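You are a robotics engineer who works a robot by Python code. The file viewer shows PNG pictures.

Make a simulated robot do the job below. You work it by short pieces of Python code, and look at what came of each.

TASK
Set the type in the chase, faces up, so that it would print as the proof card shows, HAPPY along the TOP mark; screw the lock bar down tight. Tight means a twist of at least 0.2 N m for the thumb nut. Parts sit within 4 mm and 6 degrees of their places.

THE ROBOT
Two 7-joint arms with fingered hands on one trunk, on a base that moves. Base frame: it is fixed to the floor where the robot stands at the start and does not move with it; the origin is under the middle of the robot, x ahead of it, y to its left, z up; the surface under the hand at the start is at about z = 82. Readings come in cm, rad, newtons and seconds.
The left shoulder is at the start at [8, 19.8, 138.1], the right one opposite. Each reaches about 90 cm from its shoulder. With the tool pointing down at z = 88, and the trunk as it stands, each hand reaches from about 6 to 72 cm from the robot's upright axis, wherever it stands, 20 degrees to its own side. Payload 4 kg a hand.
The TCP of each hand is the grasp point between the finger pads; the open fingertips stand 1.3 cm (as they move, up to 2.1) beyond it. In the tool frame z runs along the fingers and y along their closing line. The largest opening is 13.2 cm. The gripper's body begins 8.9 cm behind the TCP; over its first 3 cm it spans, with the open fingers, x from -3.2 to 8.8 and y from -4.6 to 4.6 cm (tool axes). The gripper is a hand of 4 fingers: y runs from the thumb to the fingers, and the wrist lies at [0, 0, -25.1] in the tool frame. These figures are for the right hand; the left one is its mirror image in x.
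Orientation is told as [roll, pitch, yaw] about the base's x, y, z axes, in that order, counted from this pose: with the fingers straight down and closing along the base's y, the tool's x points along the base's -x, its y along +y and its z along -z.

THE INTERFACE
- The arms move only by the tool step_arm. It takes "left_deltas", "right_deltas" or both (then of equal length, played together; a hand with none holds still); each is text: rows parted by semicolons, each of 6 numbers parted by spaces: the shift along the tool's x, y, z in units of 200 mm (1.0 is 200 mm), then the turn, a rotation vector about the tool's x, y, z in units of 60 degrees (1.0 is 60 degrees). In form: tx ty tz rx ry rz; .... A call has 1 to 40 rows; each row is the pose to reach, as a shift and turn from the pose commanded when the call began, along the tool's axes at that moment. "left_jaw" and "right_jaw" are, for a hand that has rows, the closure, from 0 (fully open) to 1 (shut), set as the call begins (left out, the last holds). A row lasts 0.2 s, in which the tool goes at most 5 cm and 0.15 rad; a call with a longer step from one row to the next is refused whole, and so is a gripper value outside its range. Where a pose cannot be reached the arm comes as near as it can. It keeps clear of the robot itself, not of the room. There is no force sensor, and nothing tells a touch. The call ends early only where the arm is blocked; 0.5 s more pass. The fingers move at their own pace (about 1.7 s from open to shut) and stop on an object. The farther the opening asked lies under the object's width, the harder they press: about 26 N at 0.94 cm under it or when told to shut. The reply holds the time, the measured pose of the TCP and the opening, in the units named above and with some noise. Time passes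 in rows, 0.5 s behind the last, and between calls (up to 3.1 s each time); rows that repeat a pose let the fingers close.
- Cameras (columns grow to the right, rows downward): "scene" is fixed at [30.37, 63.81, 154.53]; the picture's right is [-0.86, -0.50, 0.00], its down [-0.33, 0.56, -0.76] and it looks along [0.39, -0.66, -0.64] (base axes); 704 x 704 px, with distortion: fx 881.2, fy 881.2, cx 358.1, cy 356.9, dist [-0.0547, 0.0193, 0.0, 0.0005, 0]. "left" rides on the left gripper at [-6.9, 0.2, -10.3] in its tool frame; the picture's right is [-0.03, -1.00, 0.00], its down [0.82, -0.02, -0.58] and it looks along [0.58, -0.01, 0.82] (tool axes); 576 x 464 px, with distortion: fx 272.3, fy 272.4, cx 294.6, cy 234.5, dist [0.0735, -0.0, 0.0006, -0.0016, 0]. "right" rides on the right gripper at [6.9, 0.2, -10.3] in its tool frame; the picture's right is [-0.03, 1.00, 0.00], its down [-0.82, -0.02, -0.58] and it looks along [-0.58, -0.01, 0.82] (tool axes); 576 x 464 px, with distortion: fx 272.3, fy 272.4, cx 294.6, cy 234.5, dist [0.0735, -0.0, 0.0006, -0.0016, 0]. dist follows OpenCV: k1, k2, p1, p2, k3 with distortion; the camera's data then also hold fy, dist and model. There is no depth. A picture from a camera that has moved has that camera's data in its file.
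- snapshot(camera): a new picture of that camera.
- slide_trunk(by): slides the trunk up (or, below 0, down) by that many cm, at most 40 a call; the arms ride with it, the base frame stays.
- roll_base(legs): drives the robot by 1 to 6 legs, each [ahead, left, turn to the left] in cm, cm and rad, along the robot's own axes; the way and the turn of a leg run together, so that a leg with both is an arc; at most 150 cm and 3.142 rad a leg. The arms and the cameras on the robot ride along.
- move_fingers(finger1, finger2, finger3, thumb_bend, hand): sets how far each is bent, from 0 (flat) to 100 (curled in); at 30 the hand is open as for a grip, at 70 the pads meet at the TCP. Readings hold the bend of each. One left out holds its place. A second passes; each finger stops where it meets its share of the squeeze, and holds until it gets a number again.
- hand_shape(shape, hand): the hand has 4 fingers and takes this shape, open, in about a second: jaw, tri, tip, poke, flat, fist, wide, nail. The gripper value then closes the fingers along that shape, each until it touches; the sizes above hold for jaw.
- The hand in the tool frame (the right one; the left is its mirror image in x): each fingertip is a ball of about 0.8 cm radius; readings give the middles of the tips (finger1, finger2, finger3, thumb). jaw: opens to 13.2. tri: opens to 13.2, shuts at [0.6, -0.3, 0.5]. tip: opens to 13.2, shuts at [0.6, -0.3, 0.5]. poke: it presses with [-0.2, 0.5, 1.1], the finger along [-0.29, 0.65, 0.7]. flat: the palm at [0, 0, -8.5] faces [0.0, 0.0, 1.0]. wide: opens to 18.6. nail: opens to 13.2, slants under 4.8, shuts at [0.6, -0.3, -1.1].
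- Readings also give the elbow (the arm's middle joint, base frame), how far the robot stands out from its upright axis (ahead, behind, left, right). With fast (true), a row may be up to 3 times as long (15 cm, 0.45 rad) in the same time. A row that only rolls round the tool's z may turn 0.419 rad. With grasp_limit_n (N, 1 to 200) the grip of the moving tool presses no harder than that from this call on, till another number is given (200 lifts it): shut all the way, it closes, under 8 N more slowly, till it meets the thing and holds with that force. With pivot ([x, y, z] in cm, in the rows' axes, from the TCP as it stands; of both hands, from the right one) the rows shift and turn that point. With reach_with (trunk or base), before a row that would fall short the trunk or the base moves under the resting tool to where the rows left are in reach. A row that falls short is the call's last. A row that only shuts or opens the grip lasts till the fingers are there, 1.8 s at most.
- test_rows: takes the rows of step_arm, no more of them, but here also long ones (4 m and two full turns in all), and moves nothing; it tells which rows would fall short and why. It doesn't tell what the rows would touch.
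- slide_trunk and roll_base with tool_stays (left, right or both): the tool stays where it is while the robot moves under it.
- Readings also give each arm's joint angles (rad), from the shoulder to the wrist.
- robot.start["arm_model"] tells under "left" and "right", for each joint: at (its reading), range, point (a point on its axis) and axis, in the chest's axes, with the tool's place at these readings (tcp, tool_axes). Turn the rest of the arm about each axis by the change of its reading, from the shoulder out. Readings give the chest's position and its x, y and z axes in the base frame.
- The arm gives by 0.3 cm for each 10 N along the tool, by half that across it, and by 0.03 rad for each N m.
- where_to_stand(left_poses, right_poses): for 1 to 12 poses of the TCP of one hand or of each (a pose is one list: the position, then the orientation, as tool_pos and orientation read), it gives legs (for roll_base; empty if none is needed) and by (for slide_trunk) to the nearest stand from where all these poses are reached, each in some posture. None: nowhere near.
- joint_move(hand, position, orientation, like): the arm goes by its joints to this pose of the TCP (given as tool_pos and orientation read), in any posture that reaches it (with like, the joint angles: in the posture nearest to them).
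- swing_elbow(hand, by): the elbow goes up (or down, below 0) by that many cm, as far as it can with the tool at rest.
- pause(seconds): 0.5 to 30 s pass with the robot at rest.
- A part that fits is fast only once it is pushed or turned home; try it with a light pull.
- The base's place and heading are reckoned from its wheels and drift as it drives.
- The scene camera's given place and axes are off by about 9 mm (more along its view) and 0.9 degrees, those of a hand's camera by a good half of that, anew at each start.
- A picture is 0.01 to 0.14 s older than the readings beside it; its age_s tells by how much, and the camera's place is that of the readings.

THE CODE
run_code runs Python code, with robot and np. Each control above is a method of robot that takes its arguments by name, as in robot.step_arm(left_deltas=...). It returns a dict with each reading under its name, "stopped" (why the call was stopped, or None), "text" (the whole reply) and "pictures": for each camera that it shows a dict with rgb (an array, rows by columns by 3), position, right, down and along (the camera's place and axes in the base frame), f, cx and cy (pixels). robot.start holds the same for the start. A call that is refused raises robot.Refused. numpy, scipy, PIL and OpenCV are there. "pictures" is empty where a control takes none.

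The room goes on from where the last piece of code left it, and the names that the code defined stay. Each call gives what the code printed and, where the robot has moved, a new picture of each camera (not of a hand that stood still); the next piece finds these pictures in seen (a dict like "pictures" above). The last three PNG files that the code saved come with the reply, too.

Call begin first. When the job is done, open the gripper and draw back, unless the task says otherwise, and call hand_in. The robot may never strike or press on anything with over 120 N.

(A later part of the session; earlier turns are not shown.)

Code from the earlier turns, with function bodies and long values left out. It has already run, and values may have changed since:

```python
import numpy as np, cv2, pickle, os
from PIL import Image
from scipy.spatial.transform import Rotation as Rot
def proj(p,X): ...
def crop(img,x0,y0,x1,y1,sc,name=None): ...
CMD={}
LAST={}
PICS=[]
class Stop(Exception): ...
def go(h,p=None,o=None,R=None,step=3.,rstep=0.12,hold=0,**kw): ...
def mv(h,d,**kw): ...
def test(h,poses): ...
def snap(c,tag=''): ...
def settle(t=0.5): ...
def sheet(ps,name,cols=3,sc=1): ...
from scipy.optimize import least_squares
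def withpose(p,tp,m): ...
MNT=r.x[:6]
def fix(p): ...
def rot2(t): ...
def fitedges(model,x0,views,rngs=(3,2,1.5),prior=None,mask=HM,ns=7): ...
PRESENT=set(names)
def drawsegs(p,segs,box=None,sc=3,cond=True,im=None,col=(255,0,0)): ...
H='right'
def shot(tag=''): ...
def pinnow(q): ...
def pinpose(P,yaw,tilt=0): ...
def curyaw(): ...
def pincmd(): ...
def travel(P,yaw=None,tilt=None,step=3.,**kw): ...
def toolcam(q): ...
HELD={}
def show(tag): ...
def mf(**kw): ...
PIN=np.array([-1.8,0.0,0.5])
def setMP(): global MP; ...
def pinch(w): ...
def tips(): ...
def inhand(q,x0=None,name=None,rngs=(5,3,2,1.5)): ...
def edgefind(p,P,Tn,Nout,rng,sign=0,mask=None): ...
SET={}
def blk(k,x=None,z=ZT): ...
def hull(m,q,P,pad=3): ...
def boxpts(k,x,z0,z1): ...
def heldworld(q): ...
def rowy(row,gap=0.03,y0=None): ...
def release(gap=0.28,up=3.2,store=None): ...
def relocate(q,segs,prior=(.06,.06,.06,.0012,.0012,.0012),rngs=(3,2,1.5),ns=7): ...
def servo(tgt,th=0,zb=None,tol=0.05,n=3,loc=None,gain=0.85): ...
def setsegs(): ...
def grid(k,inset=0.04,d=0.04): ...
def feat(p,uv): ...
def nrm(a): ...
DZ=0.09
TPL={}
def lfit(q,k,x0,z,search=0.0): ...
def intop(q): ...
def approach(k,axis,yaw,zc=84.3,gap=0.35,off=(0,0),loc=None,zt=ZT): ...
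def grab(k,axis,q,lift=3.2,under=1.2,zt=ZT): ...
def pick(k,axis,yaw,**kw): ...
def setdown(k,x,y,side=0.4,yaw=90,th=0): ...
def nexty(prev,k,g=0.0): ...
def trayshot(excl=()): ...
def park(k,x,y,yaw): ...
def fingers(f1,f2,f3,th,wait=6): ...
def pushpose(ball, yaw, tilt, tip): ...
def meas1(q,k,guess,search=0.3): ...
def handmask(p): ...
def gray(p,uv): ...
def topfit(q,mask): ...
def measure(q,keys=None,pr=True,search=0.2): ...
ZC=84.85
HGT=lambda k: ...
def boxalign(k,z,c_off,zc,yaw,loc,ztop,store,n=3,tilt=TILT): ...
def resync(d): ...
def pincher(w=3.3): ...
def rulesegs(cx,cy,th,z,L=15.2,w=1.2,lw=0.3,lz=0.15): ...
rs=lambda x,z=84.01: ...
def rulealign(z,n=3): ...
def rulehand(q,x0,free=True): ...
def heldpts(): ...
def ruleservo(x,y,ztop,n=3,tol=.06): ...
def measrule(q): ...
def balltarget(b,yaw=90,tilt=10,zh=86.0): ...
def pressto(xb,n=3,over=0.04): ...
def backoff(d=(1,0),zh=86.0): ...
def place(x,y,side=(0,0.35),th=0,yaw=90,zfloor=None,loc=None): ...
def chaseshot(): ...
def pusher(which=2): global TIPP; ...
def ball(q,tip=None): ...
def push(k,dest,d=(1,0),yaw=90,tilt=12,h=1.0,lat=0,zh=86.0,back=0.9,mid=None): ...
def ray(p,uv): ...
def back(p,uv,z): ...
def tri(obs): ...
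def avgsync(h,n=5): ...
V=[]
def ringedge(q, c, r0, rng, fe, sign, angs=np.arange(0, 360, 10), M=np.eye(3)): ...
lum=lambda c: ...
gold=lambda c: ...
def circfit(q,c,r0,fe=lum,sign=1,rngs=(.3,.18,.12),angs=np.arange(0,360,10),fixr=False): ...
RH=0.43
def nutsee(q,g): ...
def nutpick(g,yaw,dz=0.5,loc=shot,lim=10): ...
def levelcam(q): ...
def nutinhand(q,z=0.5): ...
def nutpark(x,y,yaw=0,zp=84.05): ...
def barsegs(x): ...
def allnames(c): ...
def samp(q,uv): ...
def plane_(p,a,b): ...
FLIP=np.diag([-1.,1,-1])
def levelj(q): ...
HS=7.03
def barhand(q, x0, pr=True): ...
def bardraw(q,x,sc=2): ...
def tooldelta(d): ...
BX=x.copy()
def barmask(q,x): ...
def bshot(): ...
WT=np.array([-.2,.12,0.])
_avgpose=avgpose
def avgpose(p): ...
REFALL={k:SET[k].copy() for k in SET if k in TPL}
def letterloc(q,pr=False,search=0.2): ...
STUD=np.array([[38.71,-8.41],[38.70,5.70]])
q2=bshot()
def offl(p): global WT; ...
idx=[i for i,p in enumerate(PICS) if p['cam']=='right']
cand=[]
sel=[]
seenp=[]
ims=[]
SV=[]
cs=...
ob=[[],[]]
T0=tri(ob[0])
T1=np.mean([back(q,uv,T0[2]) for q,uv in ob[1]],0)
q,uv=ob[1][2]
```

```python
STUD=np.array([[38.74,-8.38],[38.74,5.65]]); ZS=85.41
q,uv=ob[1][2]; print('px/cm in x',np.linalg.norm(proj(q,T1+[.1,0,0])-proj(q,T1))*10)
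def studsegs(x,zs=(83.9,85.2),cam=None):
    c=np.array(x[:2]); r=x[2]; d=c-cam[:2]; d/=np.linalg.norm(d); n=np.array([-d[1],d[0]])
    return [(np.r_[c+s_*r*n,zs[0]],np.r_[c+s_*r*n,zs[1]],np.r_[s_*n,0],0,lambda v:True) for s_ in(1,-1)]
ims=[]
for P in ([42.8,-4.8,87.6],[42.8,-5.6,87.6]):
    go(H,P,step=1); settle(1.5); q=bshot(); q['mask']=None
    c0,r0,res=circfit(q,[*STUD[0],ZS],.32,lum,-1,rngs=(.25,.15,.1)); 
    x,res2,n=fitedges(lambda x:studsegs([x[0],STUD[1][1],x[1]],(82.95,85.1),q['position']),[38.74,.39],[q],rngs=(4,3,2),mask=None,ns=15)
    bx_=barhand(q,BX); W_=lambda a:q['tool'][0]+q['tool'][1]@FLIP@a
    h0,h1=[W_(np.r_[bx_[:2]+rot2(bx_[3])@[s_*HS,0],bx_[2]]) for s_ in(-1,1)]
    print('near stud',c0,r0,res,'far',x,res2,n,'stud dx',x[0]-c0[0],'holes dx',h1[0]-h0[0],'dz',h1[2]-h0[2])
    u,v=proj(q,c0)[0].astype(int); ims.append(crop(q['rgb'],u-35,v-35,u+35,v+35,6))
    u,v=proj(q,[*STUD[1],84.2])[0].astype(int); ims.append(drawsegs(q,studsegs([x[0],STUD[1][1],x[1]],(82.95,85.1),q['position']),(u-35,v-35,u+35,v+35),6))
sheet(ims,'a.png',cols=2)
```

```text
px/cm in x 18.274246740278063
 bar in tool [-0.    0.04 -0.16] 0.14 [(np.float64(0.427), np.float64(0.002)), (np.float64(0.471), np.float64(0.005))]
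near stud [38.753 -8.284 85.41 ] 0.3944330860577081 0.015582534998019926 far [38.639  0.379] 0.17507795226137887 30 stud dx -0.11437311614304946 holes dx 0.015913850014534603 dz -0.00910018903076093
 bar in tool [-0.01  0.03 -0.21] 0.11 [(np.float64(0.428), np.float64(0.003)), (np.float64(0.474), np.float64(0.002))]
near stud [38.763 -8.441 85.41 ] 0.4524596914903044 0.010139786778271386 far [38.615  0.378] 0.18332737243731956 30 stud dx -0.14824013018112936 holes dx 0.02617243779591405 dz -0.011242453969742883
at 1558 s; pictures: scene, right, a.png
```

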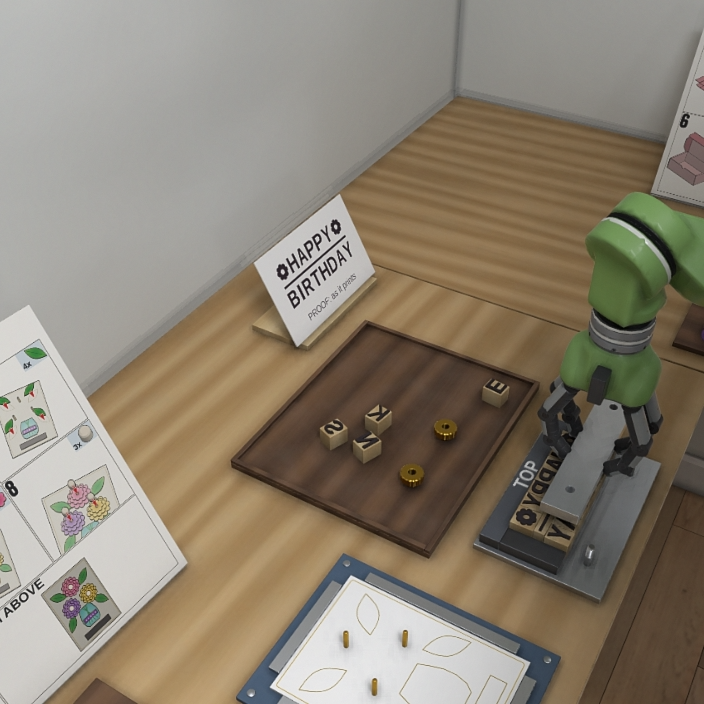

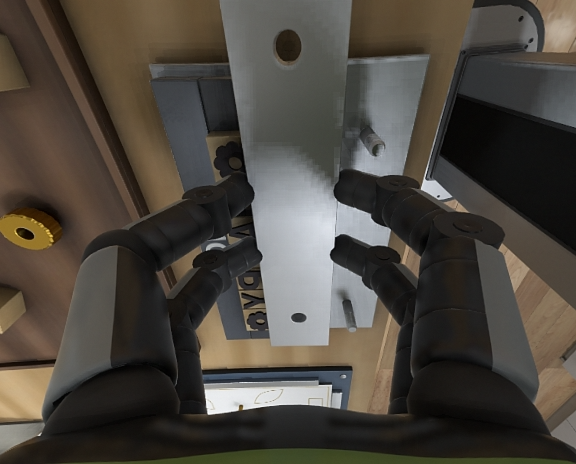

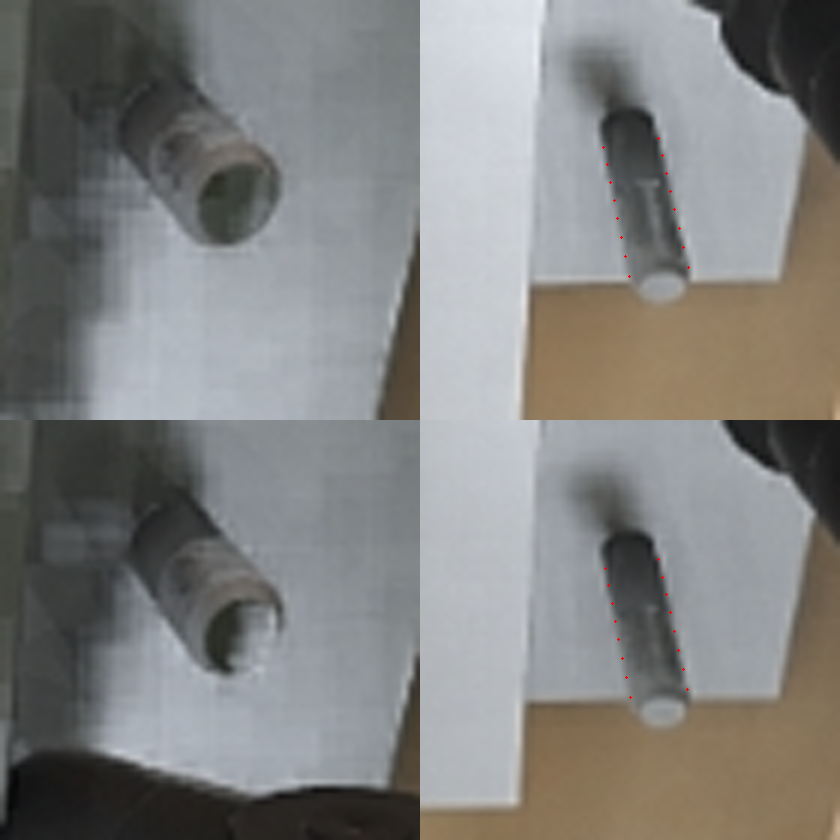

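```python
u,v=proj(q,c0)[0].astype(int)
print(back(q,np.array([246,215])/6-.5+[u-35,v-35],ZS))
u,v=proj(q,[*STUD[1],84.2])[0].astype(int)
print(back(q,np.array([663-420,711-420])/6-.5+[u-35,v-35],ZS))
go(H,[38.74,-1.37,88.2],step=1); settle(1.5)
q=letterloc(bshot(),True); bx_=barhand(q,BX)
def holesw(q,bx_): return np.array([q['tool'][0]+q['tool'][1]@FLIP@np.r_[bx_[:2]+rot2(bx_[3])@[s_*7.015,0],bx_[2]] for s_ in(-1,1)])
print(holesw(q,bx_))
Image.fromarray(np.hstack([crop(q['rgb'],258,17,318,77,9),crop(q['rgb'],269,288,329,348,9)])).save('a.png')
```

```text
[38.538 -8.443 85.41 ]
[38.621  5.582 85.41 ]
 letterloc 5 [ 0.04  0.01 -0.04] [-0.01  0.    0.03] 0.1
 bar in tool [ 0.    0.02 -0.23] 0.07 [(np.float64(0.427), np.float64(0.003)), (np.float64(0.473), np.float64(0.002))]
[[38.784 -8.294 88.113]
 [38.801  5.736 88.103]]
at 1561 s; pictures: scene, right, a.png
```

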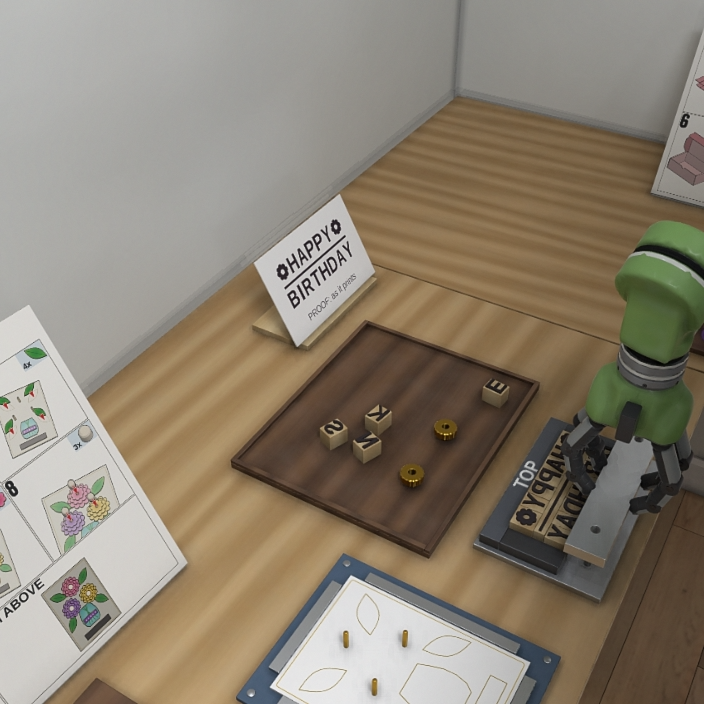

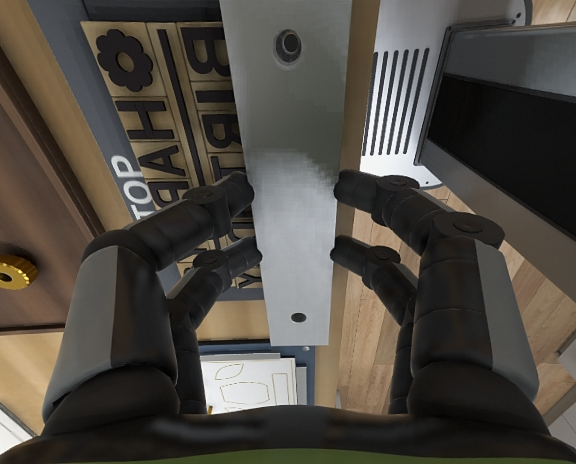

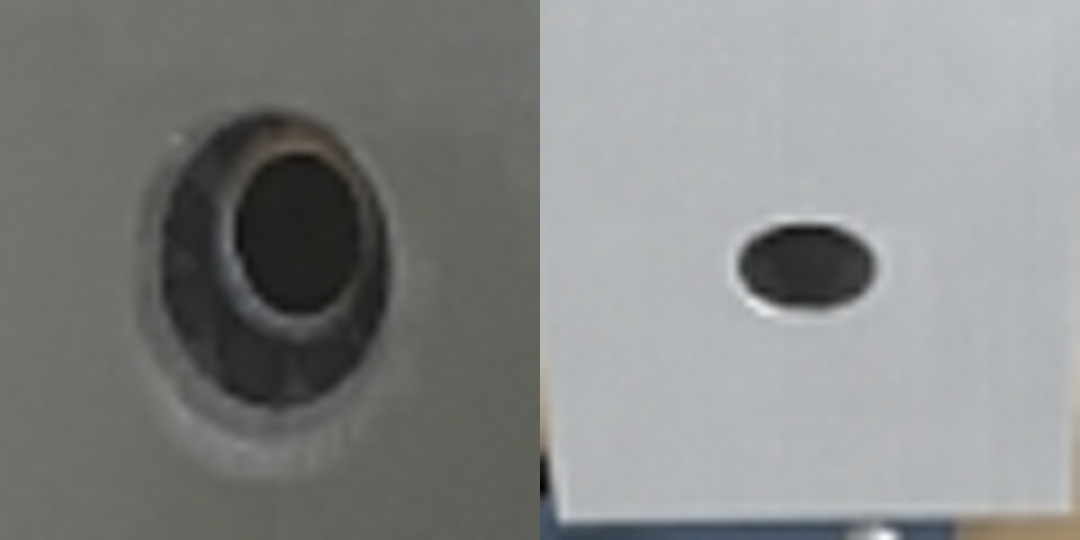

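```python
def through(q,bx_):
    h=holesw(q,bx_)[0]
    hb,rh,_=circfit(q,h-[0,0,1.2],.48,lum,1,rngs=(.12,.08,.06))
    best=None
    for d in np.mgrid[-.15:.16:.05,-.15:.16:.05].reshape(2,-1).T:
        a=np.radians(np.arange(0,360,20)); ring=np.c_[np.cos(a),np.sin(a),0*a]; g=np.r_[hb[:2]+d,ZS]
        sc=lum(samp(q,proj(q,g+ring*.35))).mean()-lum(samp(q,proj(q,g+ring*.26))).mean()
        if best is None or sc>best[0]: best=(sc,g)
    sp,rs_,_=circfit(q,best[1],.31,lum,1,rngs=(.07,.05))
    print(' hole',np.round(hb,2),round(rh,3),'stud',np.round(sp,2),round(rs_,3),'e',np.round(sp[:2]-hb[:2],3)); return sp[:2]-hb[:2]
def rotabout(P,deg):
    Rz=Rot.from_euler('z',np.radians(deg)).as_matrix(); p,R=CMD[H]; return np.array(P)+Rz@(p-np.array(P)),Rz@R
e=through(q,bx_)
p_,R_=rotabout([38.74,-8.38,88],-0.2)
go(H,p_+[e[0],e[1],-1.15],R=R_,step=.3); settle(1)
q=letterloc(bshot(),True); bx_=barhand(q,BX); print(holesw(q,bx_),q['tool'][0]); e=through(q,bx_)
Image.fromarray(np.hstack([crop(q['rgb'],258,17,318,77,9),crop(q['rgb'],269,288,329,348,9)])).save('a.png')
```

```text
hole [38.8  -8.29 86.91] 0.473 stud [38.72 -8.36 85.41] 0.285 e [-0.078 -0.073]
 letterloc 4 [-0.    0.11  0.03] [-0.   -0.01  0.08] 0.08
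 bar in tool [ 0.    0.02 -0.23] 0.07 [(np.float64(0.439), np.float64(0.002)), (np.float64(0.473), np.float64(0.001))]
[[38.784 -8.45  86.974]
 [38.807  5.58  86.955]] [38.818 -1.439 87.193]
 hole [38.8  -8.44 85.77] 0.478 stud [38.67 -8.33 85.41] 0.335 e [-0.13   0.118]
at 1563 s; pictures: scene, right, a.png
```

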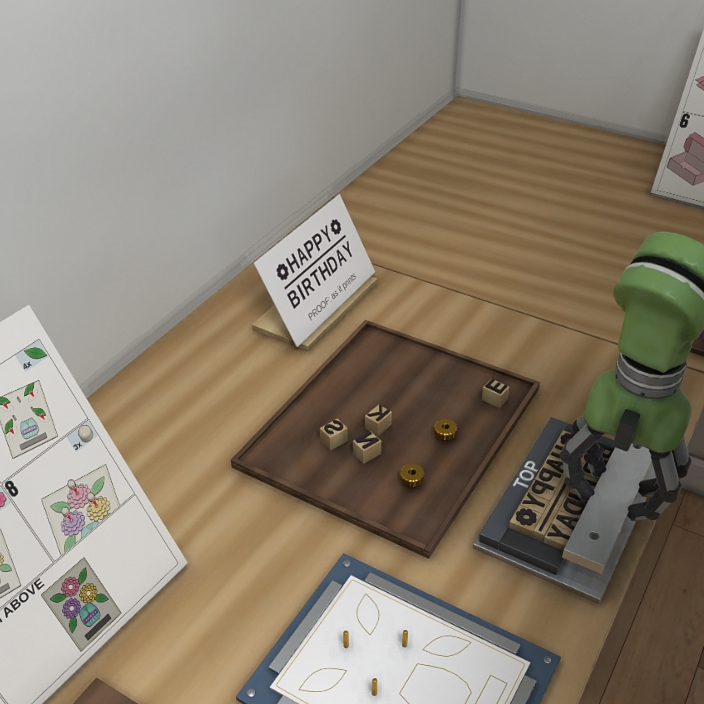

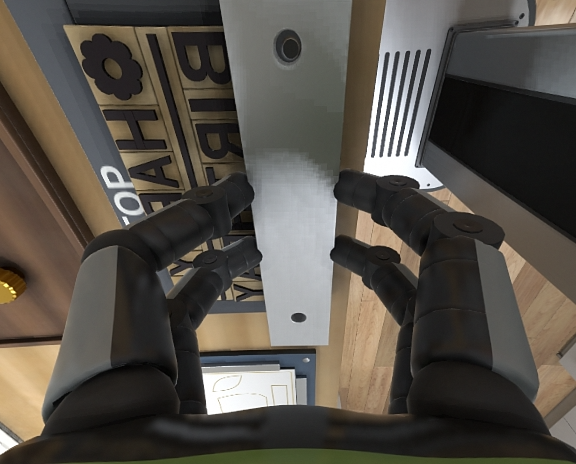

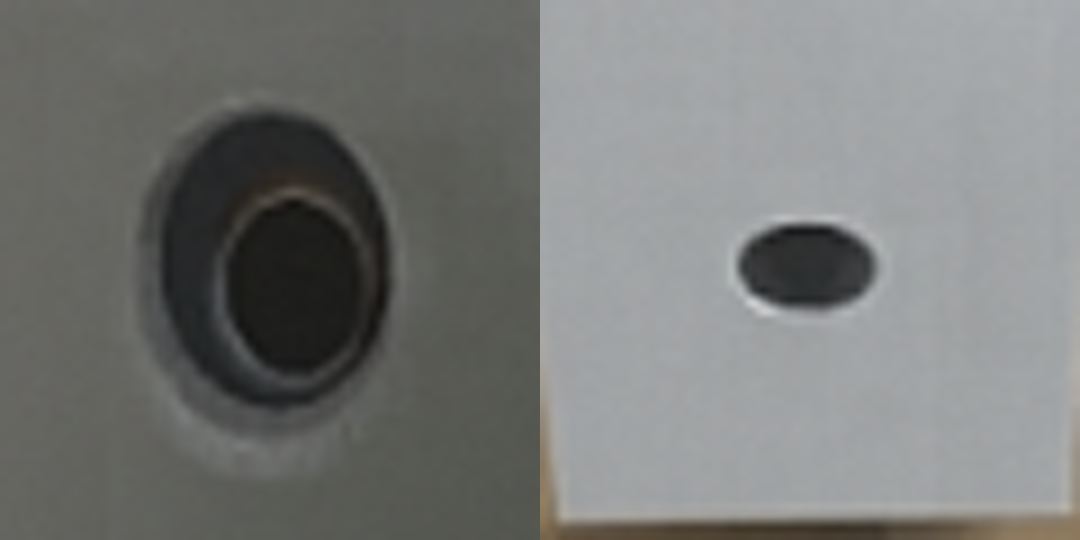

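```python
mv(H,[-.08,.08,-.15],step=.1); settle(1)
q=letterloc(bshot(),True); bx_=barhand(q,BX); print(holesw(q,bx_),q['tool'][0]); e=through(q,bx_)
Image.fromarray(np.hstack([crop(q['rgb'],258,17,318,77,9),crop(q['rgb'],269,288,329,348,9)])).save('a.png')
```

```text
letterloc 4 [0.11 0.03 0.08] [-0.01 -0.01  0.04] 0.06
 bar in tool [ 0.01  0.02 -0.23] 0.14 [(np.float64(0.441), np.float64(0.002)), (np.float64(0.473), np.float64(0.001))]
[[38.724 -8.404 86.846]
 [38.725  5.626 86.821]] [38.749 -1.394 87.06 ]
 hole [38.74 -8.4  85.65] 0.478 stud [38.6  -8.47 85.41] 0.341 e [-0.137 -0.067]
at 1565 s; pictures: scene, a.png
```

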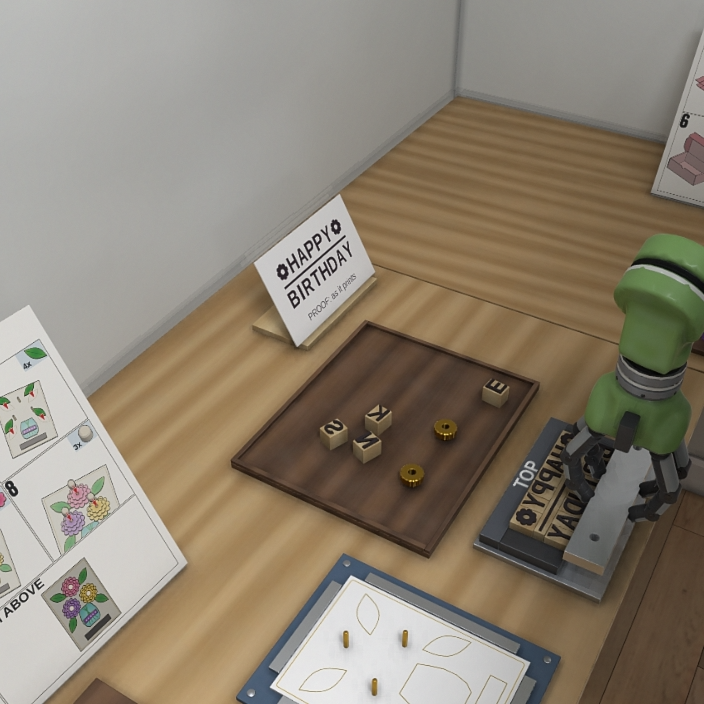

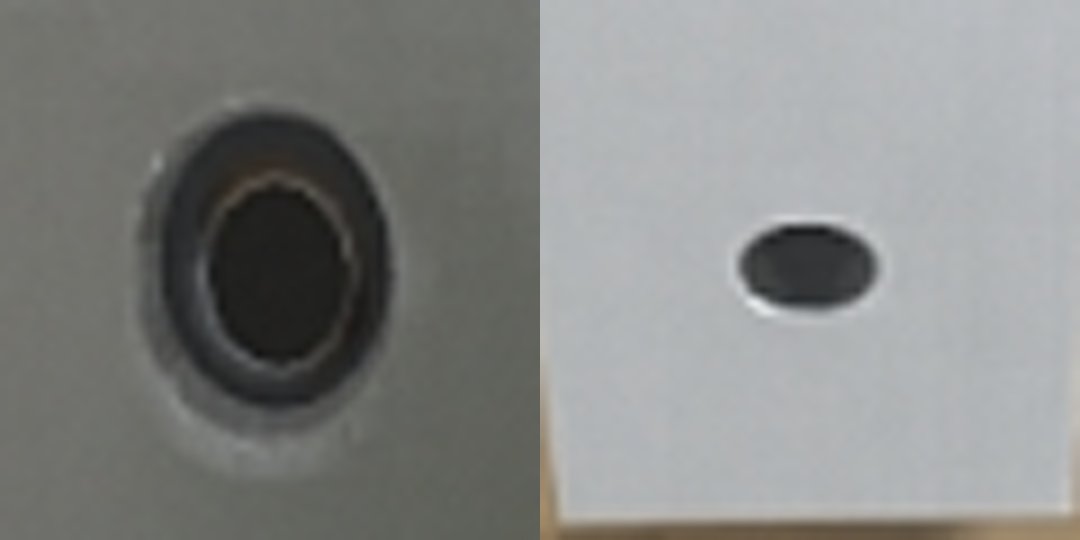

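```python
ims=[]
for d in ([0,.03,-.42],[0,0,-.28]):
    mv(H,d,step=.08); settle(1)
    q=letterloc(bshot(),True); bx_=barhand(q,BX); print(holesw(q,bx_),q['tool'][0],CMD[H][0],LAST['r'][H+'_orientation'])
    ims+=[crop(q['rgb'],258,17,318,77,7),crop(q['rgb'],269,288,329,348,7)]
    if abs(bx_[2]+.22)>.1: break
sheet(ims,'a.png',cols=2)
s=snap('scene'); Image.fromarray(crop(s['rgb'],520,420,690,610,5)).save('b.png')
```

```text
letterloc 4 [ 0.09  0.08 -0.  ] [ 0.   -0.01  0.03] 0.08
 bar in tool [ 0.01  0.02 -0.24] 0.23 [(np.float64(0.456), np.float64(0.004)), (np.float64(0.472), np.float64(0.006))]
[[38.708 -8.271 86.432]
 [38.668  5.759 86.414]] [38.705 -1.264 86.661] [38.606 -1.333 86.48 ] [0.004, 0.001, 1.57]
 letterloc 4 [0.09 0.01 0.06] [ 0.01 -0.01  0.05] 0.1
 bar in tool [ 0.02  0.02 -0.2 ] 0.26 [(np.float64(0.457), np.float64(0.004)), (np.float64(0.475), np.float64(0.003))]
[[38.696 -8.276 86.24 ]
 [38.658  5.753 86.253]] [38.698 -1.28  86.447] [38.606 -1.333 86.2  ] [-0.002, -0.001, 1.567]
at 1569 s; pictures: scene, right, a.png, b.png
```

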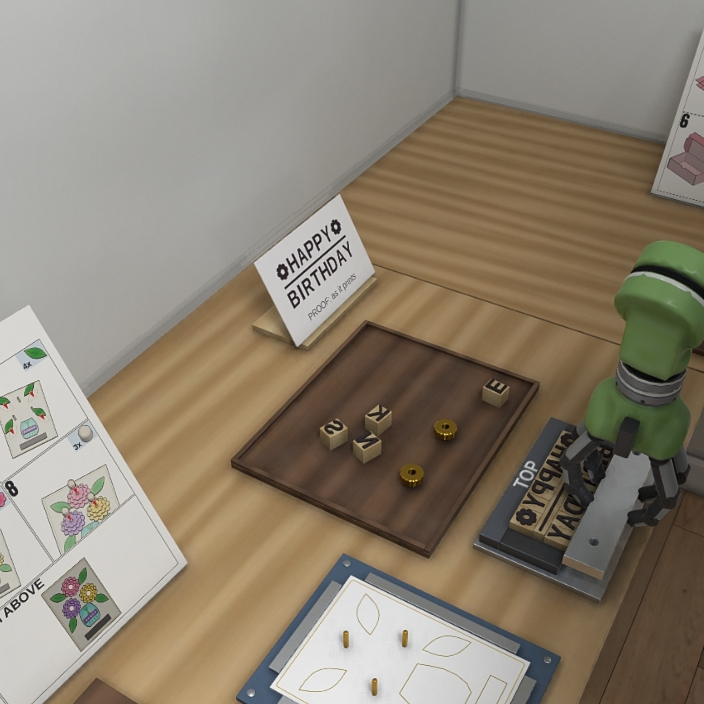

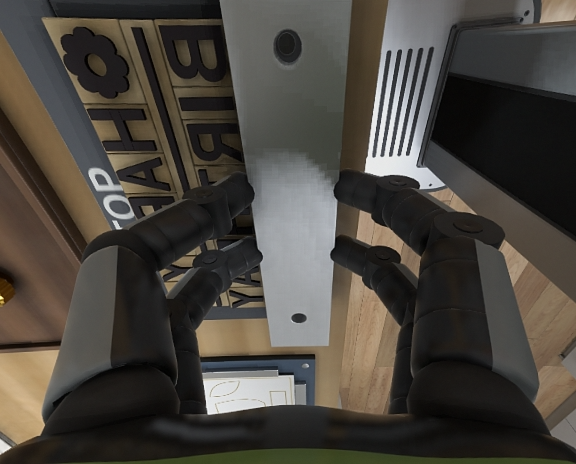

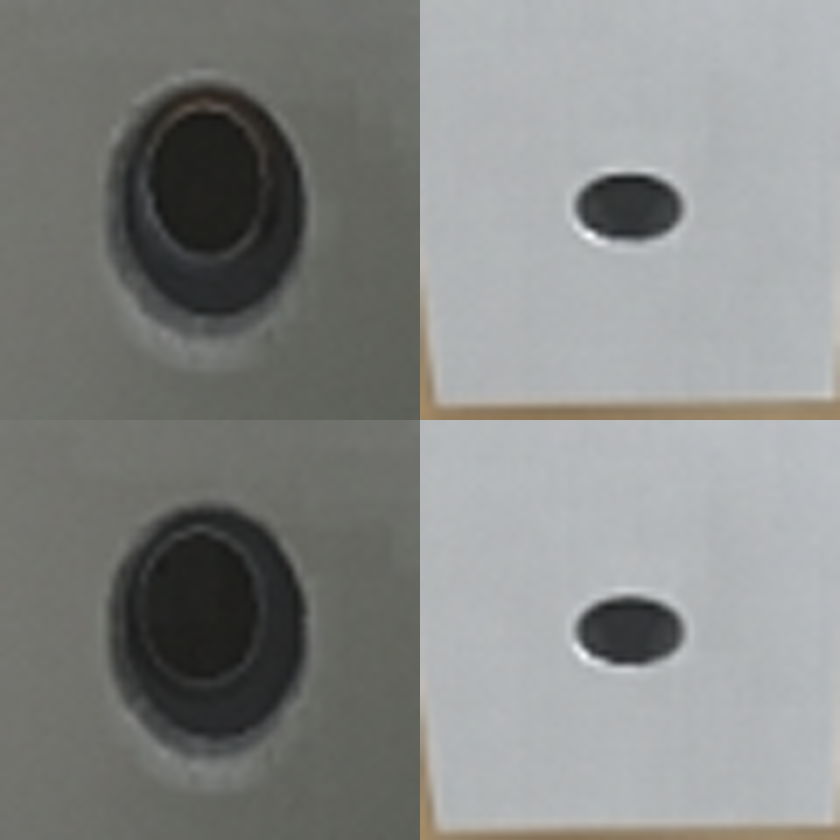

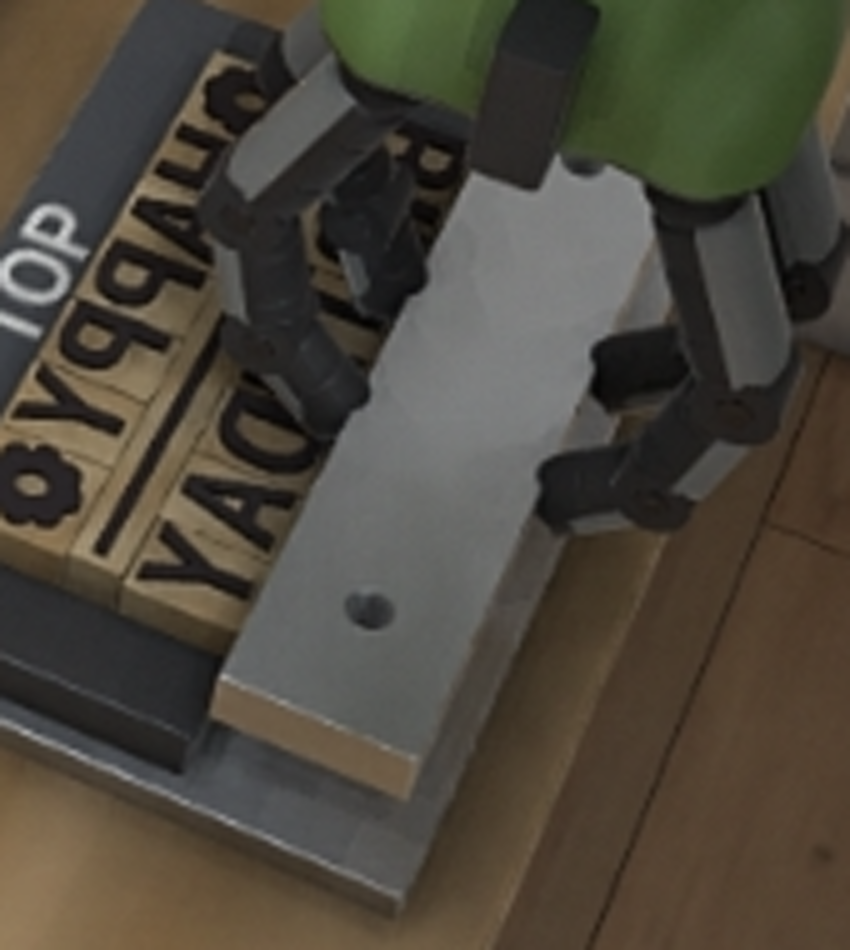

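```python
mv(H,[.04,-.06,-.08],step=.08); settle(.5)
q=letterloc(bshot(),True); print(holesw(q,barhand(q,BX)))
for w in (3.4,3.8,4.15,4.5):
    mv(H,[0,0,0],jaw=1-w/13.2,hold=2); r=settle(.5); print(w,r[H+'_width'],r[H+'_fingertips'])
q=shot(); i1=q['rgb']
mv(H,[0,0,3],step=.6); settle(1)
s=snap('scene'); Image.fromarray(crop(s['rgb'],520,420,690,610,5)).save('b.png')
Image.fromarray(i1).save('a.png')
```

```text
letterloc 4 [0.1  0.01 0.06] [ 0.01 -0.01  0.05] 0.1
 bar in tool [ 0.02  0.02 -0.2 ] 0.25 [(np.float64(0.46), np.float64(0.004)), (np.float64(0.474), np.float64(0.003))]
[[38.696 -8.276 86.234]
 [38.66   5.754 86.247]]
3.4 3.75 [[1.77, 2.63, 0.41], [-1.78, 2.61, 0.51], [-1.85, -2.5, 0.37], [1.79, -2.47, 0.48]]
3.8 3.76 [[1.77, 2.63, 0.41], [-1.78, 2.61, 0.51], [-1.85, -2.5, 0.37], [1.81, -2.54, 0.42]]
4.15 4.04 [[1.83, 2.81, 0.53], [-1.86, 2.83, 0.48], [-1.84, -2.73, 0.4], [1.78, -2.73, 0.48]]
4.5 4.52 [[1.74, 2.94, 0.44], [-1.77, 3.04, 0.49], [-1.75, -2.95, 0.41], [1.82, -2.94, 0.57]]
at 1579 s; pictures: scene, right, b.png, a.png
```

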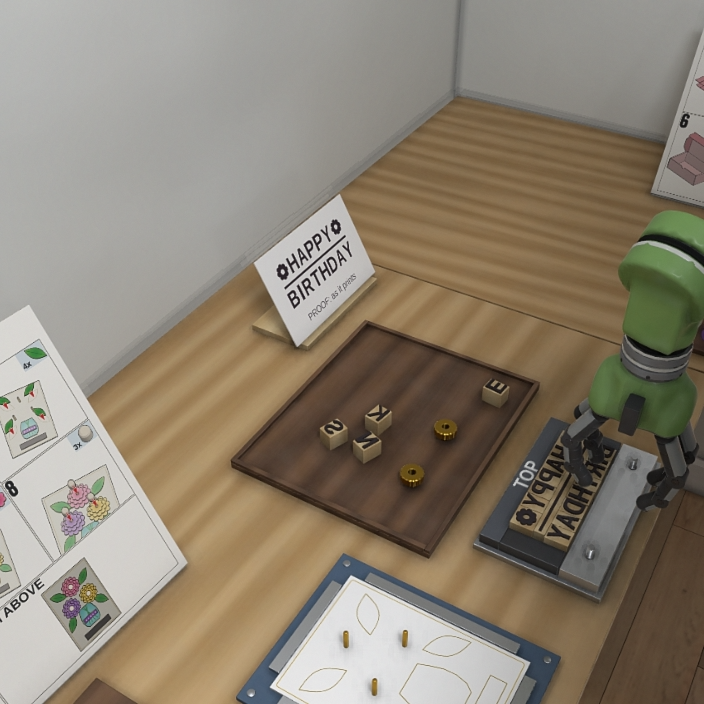

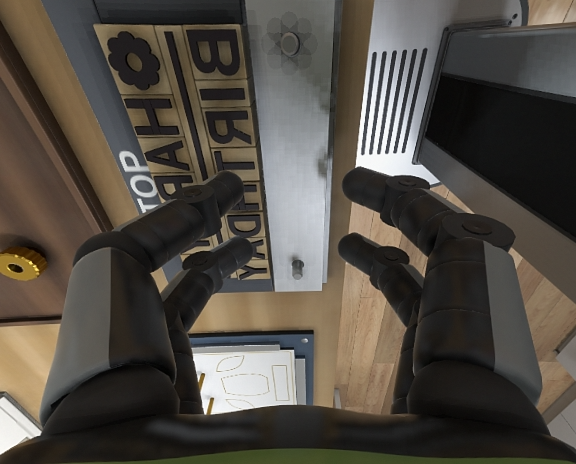

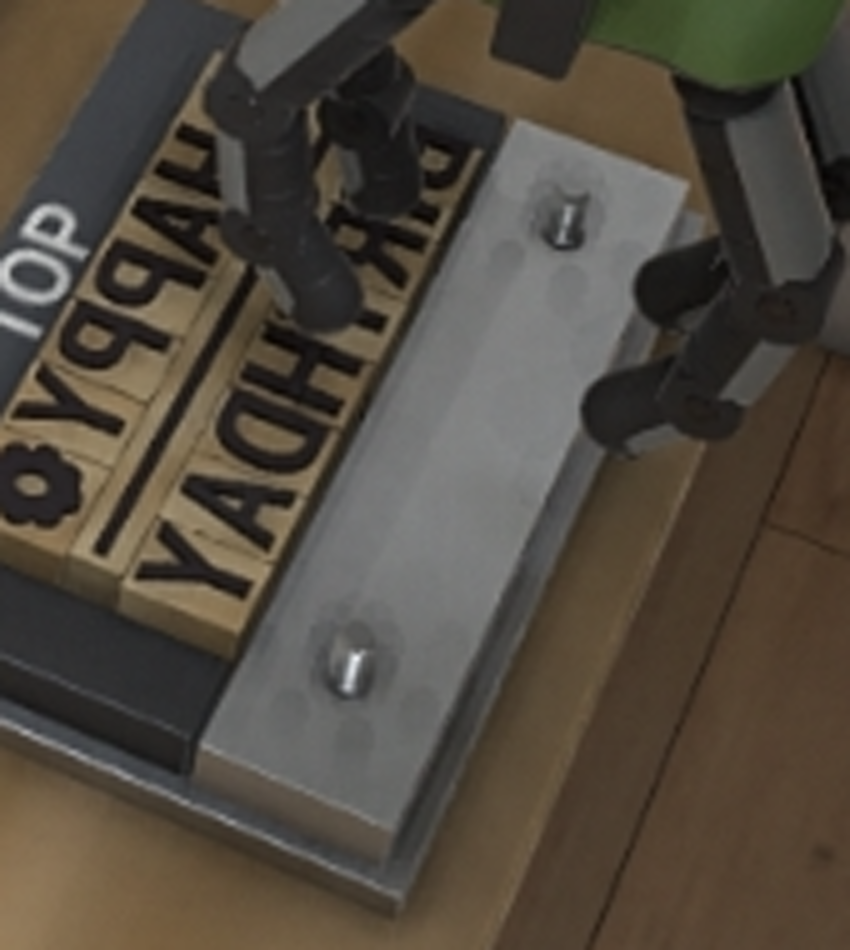

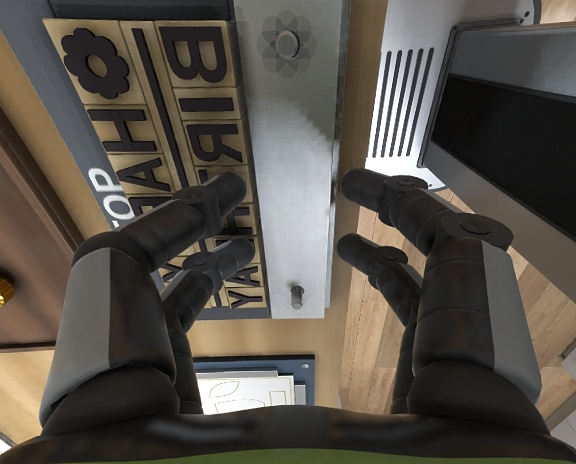

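```python
go(H,[40,-1.4,93],step=1.5); go(H,[52,-1,94],[0,0,np.pi/2]); settle()
ims=[]
for shp in ('tip','tri'):
    LAST['r']=robot.hand_shape(shape=shp,hand=H); settle(1)
    for w in (3.4,2.4):
        mv(H,[0,0,0],jaw=1-w/13.2,hold=3); r=settle(1.5); print(shp,w,r[H+'_width'],r[H+'_fingertips'],r[H+'_bend'])
    ims.append(snap(H)['rgb']); s=snap('scene'); u,v=proj(s,CMD[H][0]+[0,0,4])[0].astype(int); ims.append(cv2.resize(s['rgb'][v-72:v+73,u-90:u+90],(576,464),interpolation=cv2.INTER_CUBIC))
sheet(ims,'a.png',cols=2)
```

```text
tip 3.4 3.38 [[1.84, 2.48, 0.54], [-1.84, 2.44, 0.5], [-1.81, -2.55, 0.54], [1.76, -2.56, 0.52]] [60.0, 60.0, 60.0, 60.0]
tip 2.4 2.4 [[1.79, 1.91, 0.7], [-1.81, 2.05, 0.6], [-1.86, -2.06, 0.53], [1.75, -1.98, 0.53]] [63.0, 63.0, 63.0, 62.0]
tri 3.4 3.38 [[1.81, 2.5, 0.5], [-1.81, 2.5, 0.47], [-1.83, -2.55, 0.59], [1.84, -2.58, 0.47]] [60.0, 60.0, 60.0, 59.0]
tri 2.4 2.39 [[1.8, 1.99, 0.48], [-1.67, 1.95, 0.45], [-1.74, -1.97, 0.53], [1.83, -1.96, 0.52]] [63.0, 63.0, 63.0, 63.0]
at 1600 s; pictures: scene, right, a.png
```

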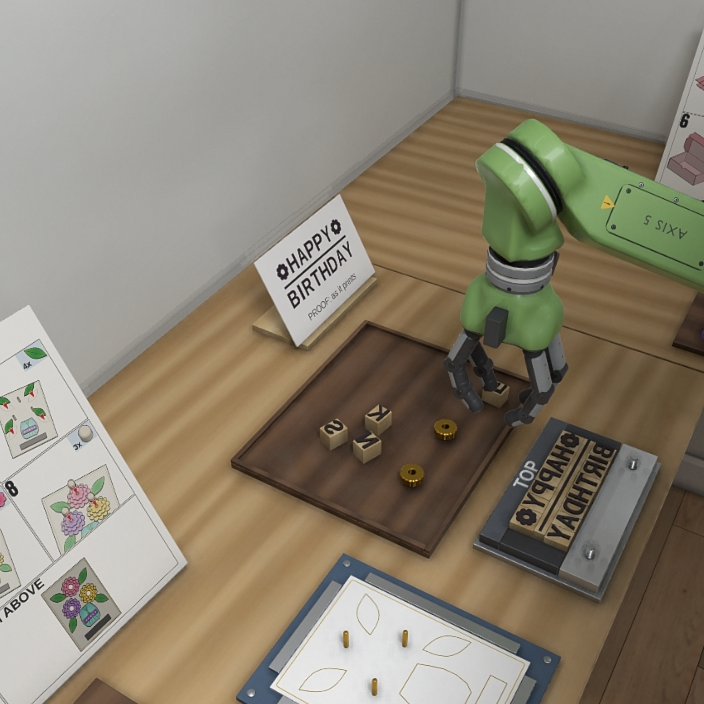

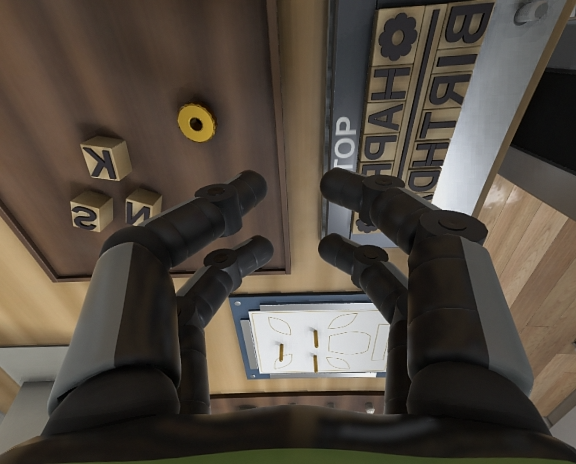

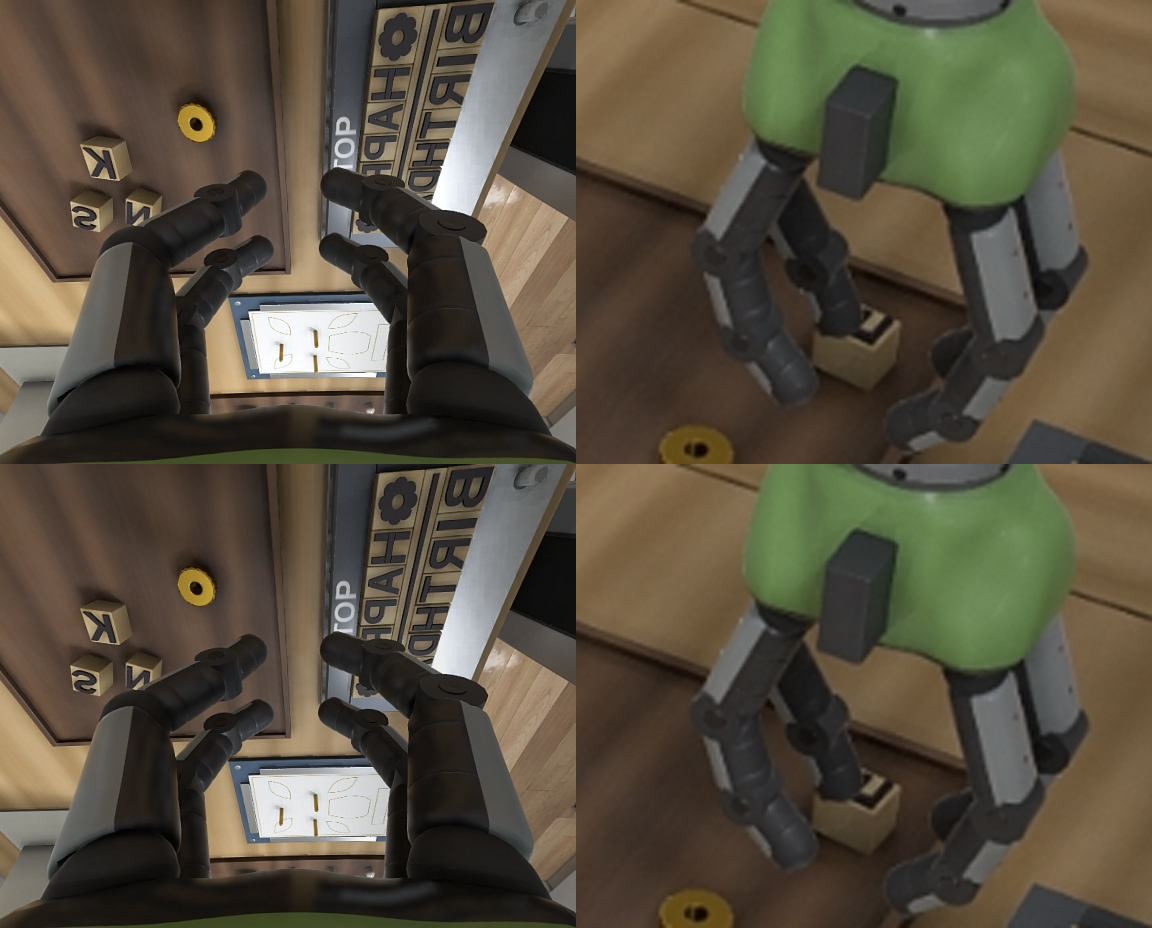

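```python
LAST['r']=robot.hand_shape(shape='jaw',hand=H); settle(1)
pincher(); print(tips(),PRESENT,HELD.get('k'))
def levelcam0(q):
    t=dict(q); t['mask']=None; return withpose(t,(-FLIP@PIN,FLIP),MNT)
def nuthand(q,z):
    t=levelcam0(q); c,r,res=nutsee(t,[0,0,z]); print(' nut in hand',np.round(c,2),round(r,3)); return c
def nutpick0(g,yaw,dz=0.4,lim=200):
    g=np.array(g,float); travel([*pincmd()[:2],89]); travel([*g[:2],89],yaw,0); pinch(3.3)
    for z in (g[2]+1.5,g[2]-dz):
        travel([*g[:2],z] if z>g[2] else pincmd()+[0,0,-1.5-dz],step=1.5 if z>g[2] else .5); settle(1)
        for it in range(4):
            q=trayshot(); c,r,res=nutsee(q,g); e=np.r_[c[:2],z]-pinnow(q); print(' z',z,'nut',np.round(c,2),round(r,3),'e',np.round(e,2),q['res'])
            if np.abs(e).max()>.7 or abs(r-RH)>.08: raise Stop()
            if np.abs(e).max()<.06 or it==3: break
            travel(pincmd()+e*.8,step=.3); settle(1)
    mv(H,[0,0,0],lim=10); pinch(1.4); settle(); print(' closed',tips()); q=shot(); nuthand(q,g[2]-pinnow(q)[2])
    return q
q=nutpick0([59.0,-3.25,84.3],180,dz=.33); i1=crop(q['rgb'],230,190,360,290,5)
travel(pincmd()+[0,0,3],step=.6); settle(); q=shot(); nuthand(q,.33); print(tips())
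sheet([i1,crop(q['rgb'],230,190,360,290,5)],'a.png',cols=2)
```

```text
gap 5.31 mid -0.04 z 0.51 0.62 | spread [10.3 -1.3] [-9.84 -0.98] {'E', 'N', 'K', 'S'} None
 z 85.8 nut [59.08 -3.31 84.3 ] 0.447 e [-0.16 -0.27 -0.1 ] (np.float64(0.24), 79)
 z 85.8 nut [58.94 -3.54 84.3 ] 0.456 e [-0.15 -0.04 -0.12] (np.float64(0.31), 30)
 z 85.8 nut [59.08 -3.3  84.3 ] 0.449 e [ 0.11 -0.05  0.13] (np.float64(0.22), 81)
 z 85.8 nut [59.01 -3.65 84.3 ] 0.451 e [ 0.03  0.   -0.06] (np.float64(0.22), 34)
 z 83.97 nut [58.97 -3.46 84.3 ] 0.449 e [ 0.04  0.03 -0.02] (np.float64(0.27), 34)
 closed gap 2.01 mid -0.04 z 0.58 0.59 | spread [10.3 -1.3] [-10.07  -1.16]
 nut in hand [-0.02 -0.    0.32] 0.449
 nut in hand [-0.06  0.01  0.33] 0.449
gap 2.01 mid -0.04 z 0.58 0.59 | spread [10.3 -1.3] [-10.07  -1.16]
at 1623 s; pictures: scene, right, a.png
```

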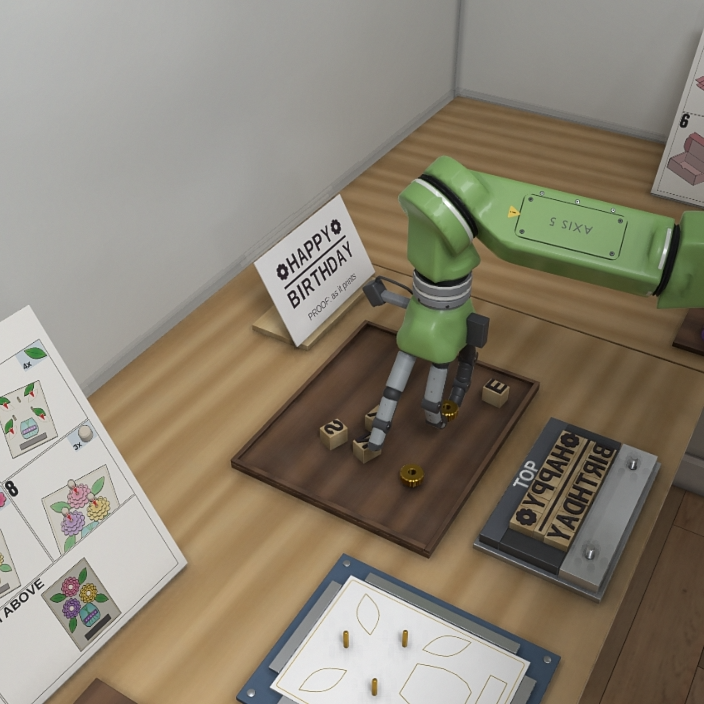

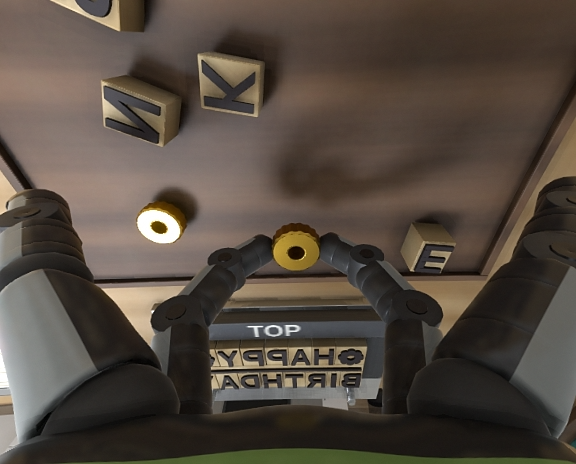

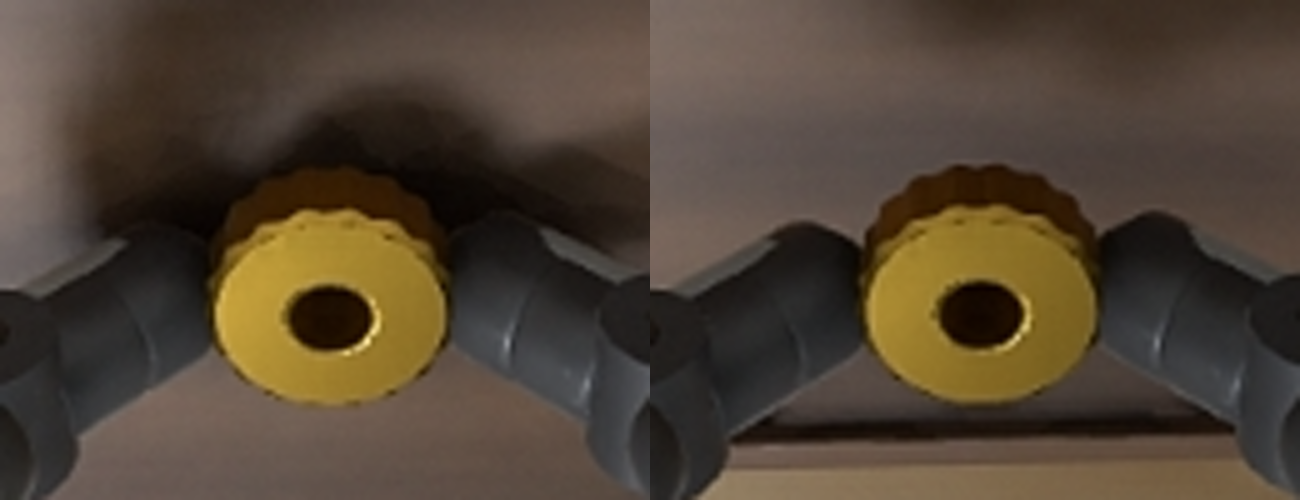

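```python
NH=1.5; NZ=0.33
def lshot(pr=False):
    q=shot(); uv=proj(toolcam(q),PIN)[0]; cv2.circle(q['mask'],(int(uv[0]),int(uv[1])-3),30,1,-1); return letterloc(q,pr)
def nutworld(q,z=None):
    c=nuthand(q,NZ if z is None else z); return q['tool'][0]+q['tool'][1]@(PIN+FLIP@c)
def nutservo(S,ztop,n=4,tol=.04):
    for it in range(n):
        q=lshot(); c=nutworld(q); e=np.r_[S,ztop]-c; print('  e',np.round(e,2),'refs',q['nref'],'vis-cmd',np.round(pinnow(q)-pincmd(),2))
        if np.abs(e).max()>.7: raise Stop()
        if (np.abs(e[:2]).max()<tol and abs(e[2])<.08) or it==n-1: return q,e
        travel(pincmd()+e*.8,step=.2); settle(1)
S=STUD[0]
travel([*pincmd()[:2],90]); travel([*S,90],180,0); travel([*S,87.6],step=1); settle(1)
for y1 in (215,-100,-120,-135):
    print(y1,test(H,[pinpose([*S,86.5],y,0) for y in np.linspace(180,y1,24)[1:]])['text'][:200])
print(LAST['r'][H+'_joint angles'], [j['range'] for j in robot.start['arm_model']['right']['joints']] if 'joints' in robot.start['arm_model']['right'] else robot.start['arm_model']['right'])
q,e=nutservo(S,ZS+NH+.45)
Image.fromarray(crop(q['rgb'],200,150,400,310,4)).save('a.png')
```

```text
215 every row is in reach
right fingertips at the last pose, as now bent (base frame): [[47.8, -14.9, 88.4], [40.0, -10.0, 86.5], [37.9, -7.0, 86.5], [36.1, 1.8, 88.2]]
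-100 right hand would fall short: row 15, 16, 17, 18, 19, 20, 21, 22, 23 (row 15: joint 2, 7 at its end (1 is at the shoulder); short by 0.1 cm and 1.937 rad; another posture of the arm reaches the last po
-120 right hand would fall short: row 14, 15, 16, 17, 18, 19, 20, 21, 22 (row 14: joint 2, 7 at its end (1 is at the shoulder); short by 0.2 cm and 1.955 rad; another posture of the arm reaches the last po
-135 right hand would fall short: row 14, 15, 16, 17, 18, 19, 20, 21 (row 14: joint 2, 7 at its end (1 is at the shoulder); short by 0.1 cm and 1.78 rad; another posture of the arm reaches the last pose; w
[-0.244, -0.916, 0.937, 1.674, 2.428, 2.094, -2.037] {'at': [-0.12008, -0.99571, 1.62124, 1.43518, 1.84708, 2.86007, 0.39654], 'range': [[-1.8675, 1.8675], [-1.15192, 2.16421], [-0.45379, 1.65806], [0.03491, 2.56563], [-2.86234, 2.86234], [-2.86234, 2.86234], [-3.00197, 3.00197]], 'point': [[7.89, -19.75, 10.03], [7.89, -19.75, 0.02], [-6.09, -21.44, -9.13], [6.58, -19.91, -20.62], [16.82, -18.68, -19.2], [34.99, -16.48, -9.42], [35.0, -16.48, -16.42]], 'axis': [[0.0008, 0.0, -1.0], [0.1198, -0.9928, 0.0001], [0.1198, -0.9928, 0.0001], [0.1198, -0.9928, 0.0001], [0.8756, 0.1057, 0.4713], [0.7995, 0.3343, -0.4991], [0.0013, 0.0002, -1.0]], 'slides': [False, False, False, False, False, False, False], 'tcp': [35.02, -16.48, -34.55], 'tool_axes': [[-1.0, 0.0002, -0.0013], [0.0002, 1.0, 0.0002], [0.0013, 0.0002, -1.0]]}
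 nut in hand [-0.07  0.02  0.33] 0.44
  e [-0.17 -0.14 -0.63] refs 12 vis-cmd [0.1  0.16 0.06]
 nut in hand [-0.07  0.02  0.33] 0.439
  e [ 0.02 -0.03 -0.13] refs 12 vis-cmd [0.05 0.17 0.06]
 nut in hand [-0.07  0.02  0.33] 0.439
  e [-0.11  0.06 -0.  ] refs 12 vis-cmd [0.16 0.1  0.03]
 nut in hand [-0.07  0.02  0.33] 0.438
  e [ 0.02 -0.01 -0.06] refs 12 vis-cmd [0.12 0.12 0.09]
at 1633 s; pictures: scene, right, a.png
```

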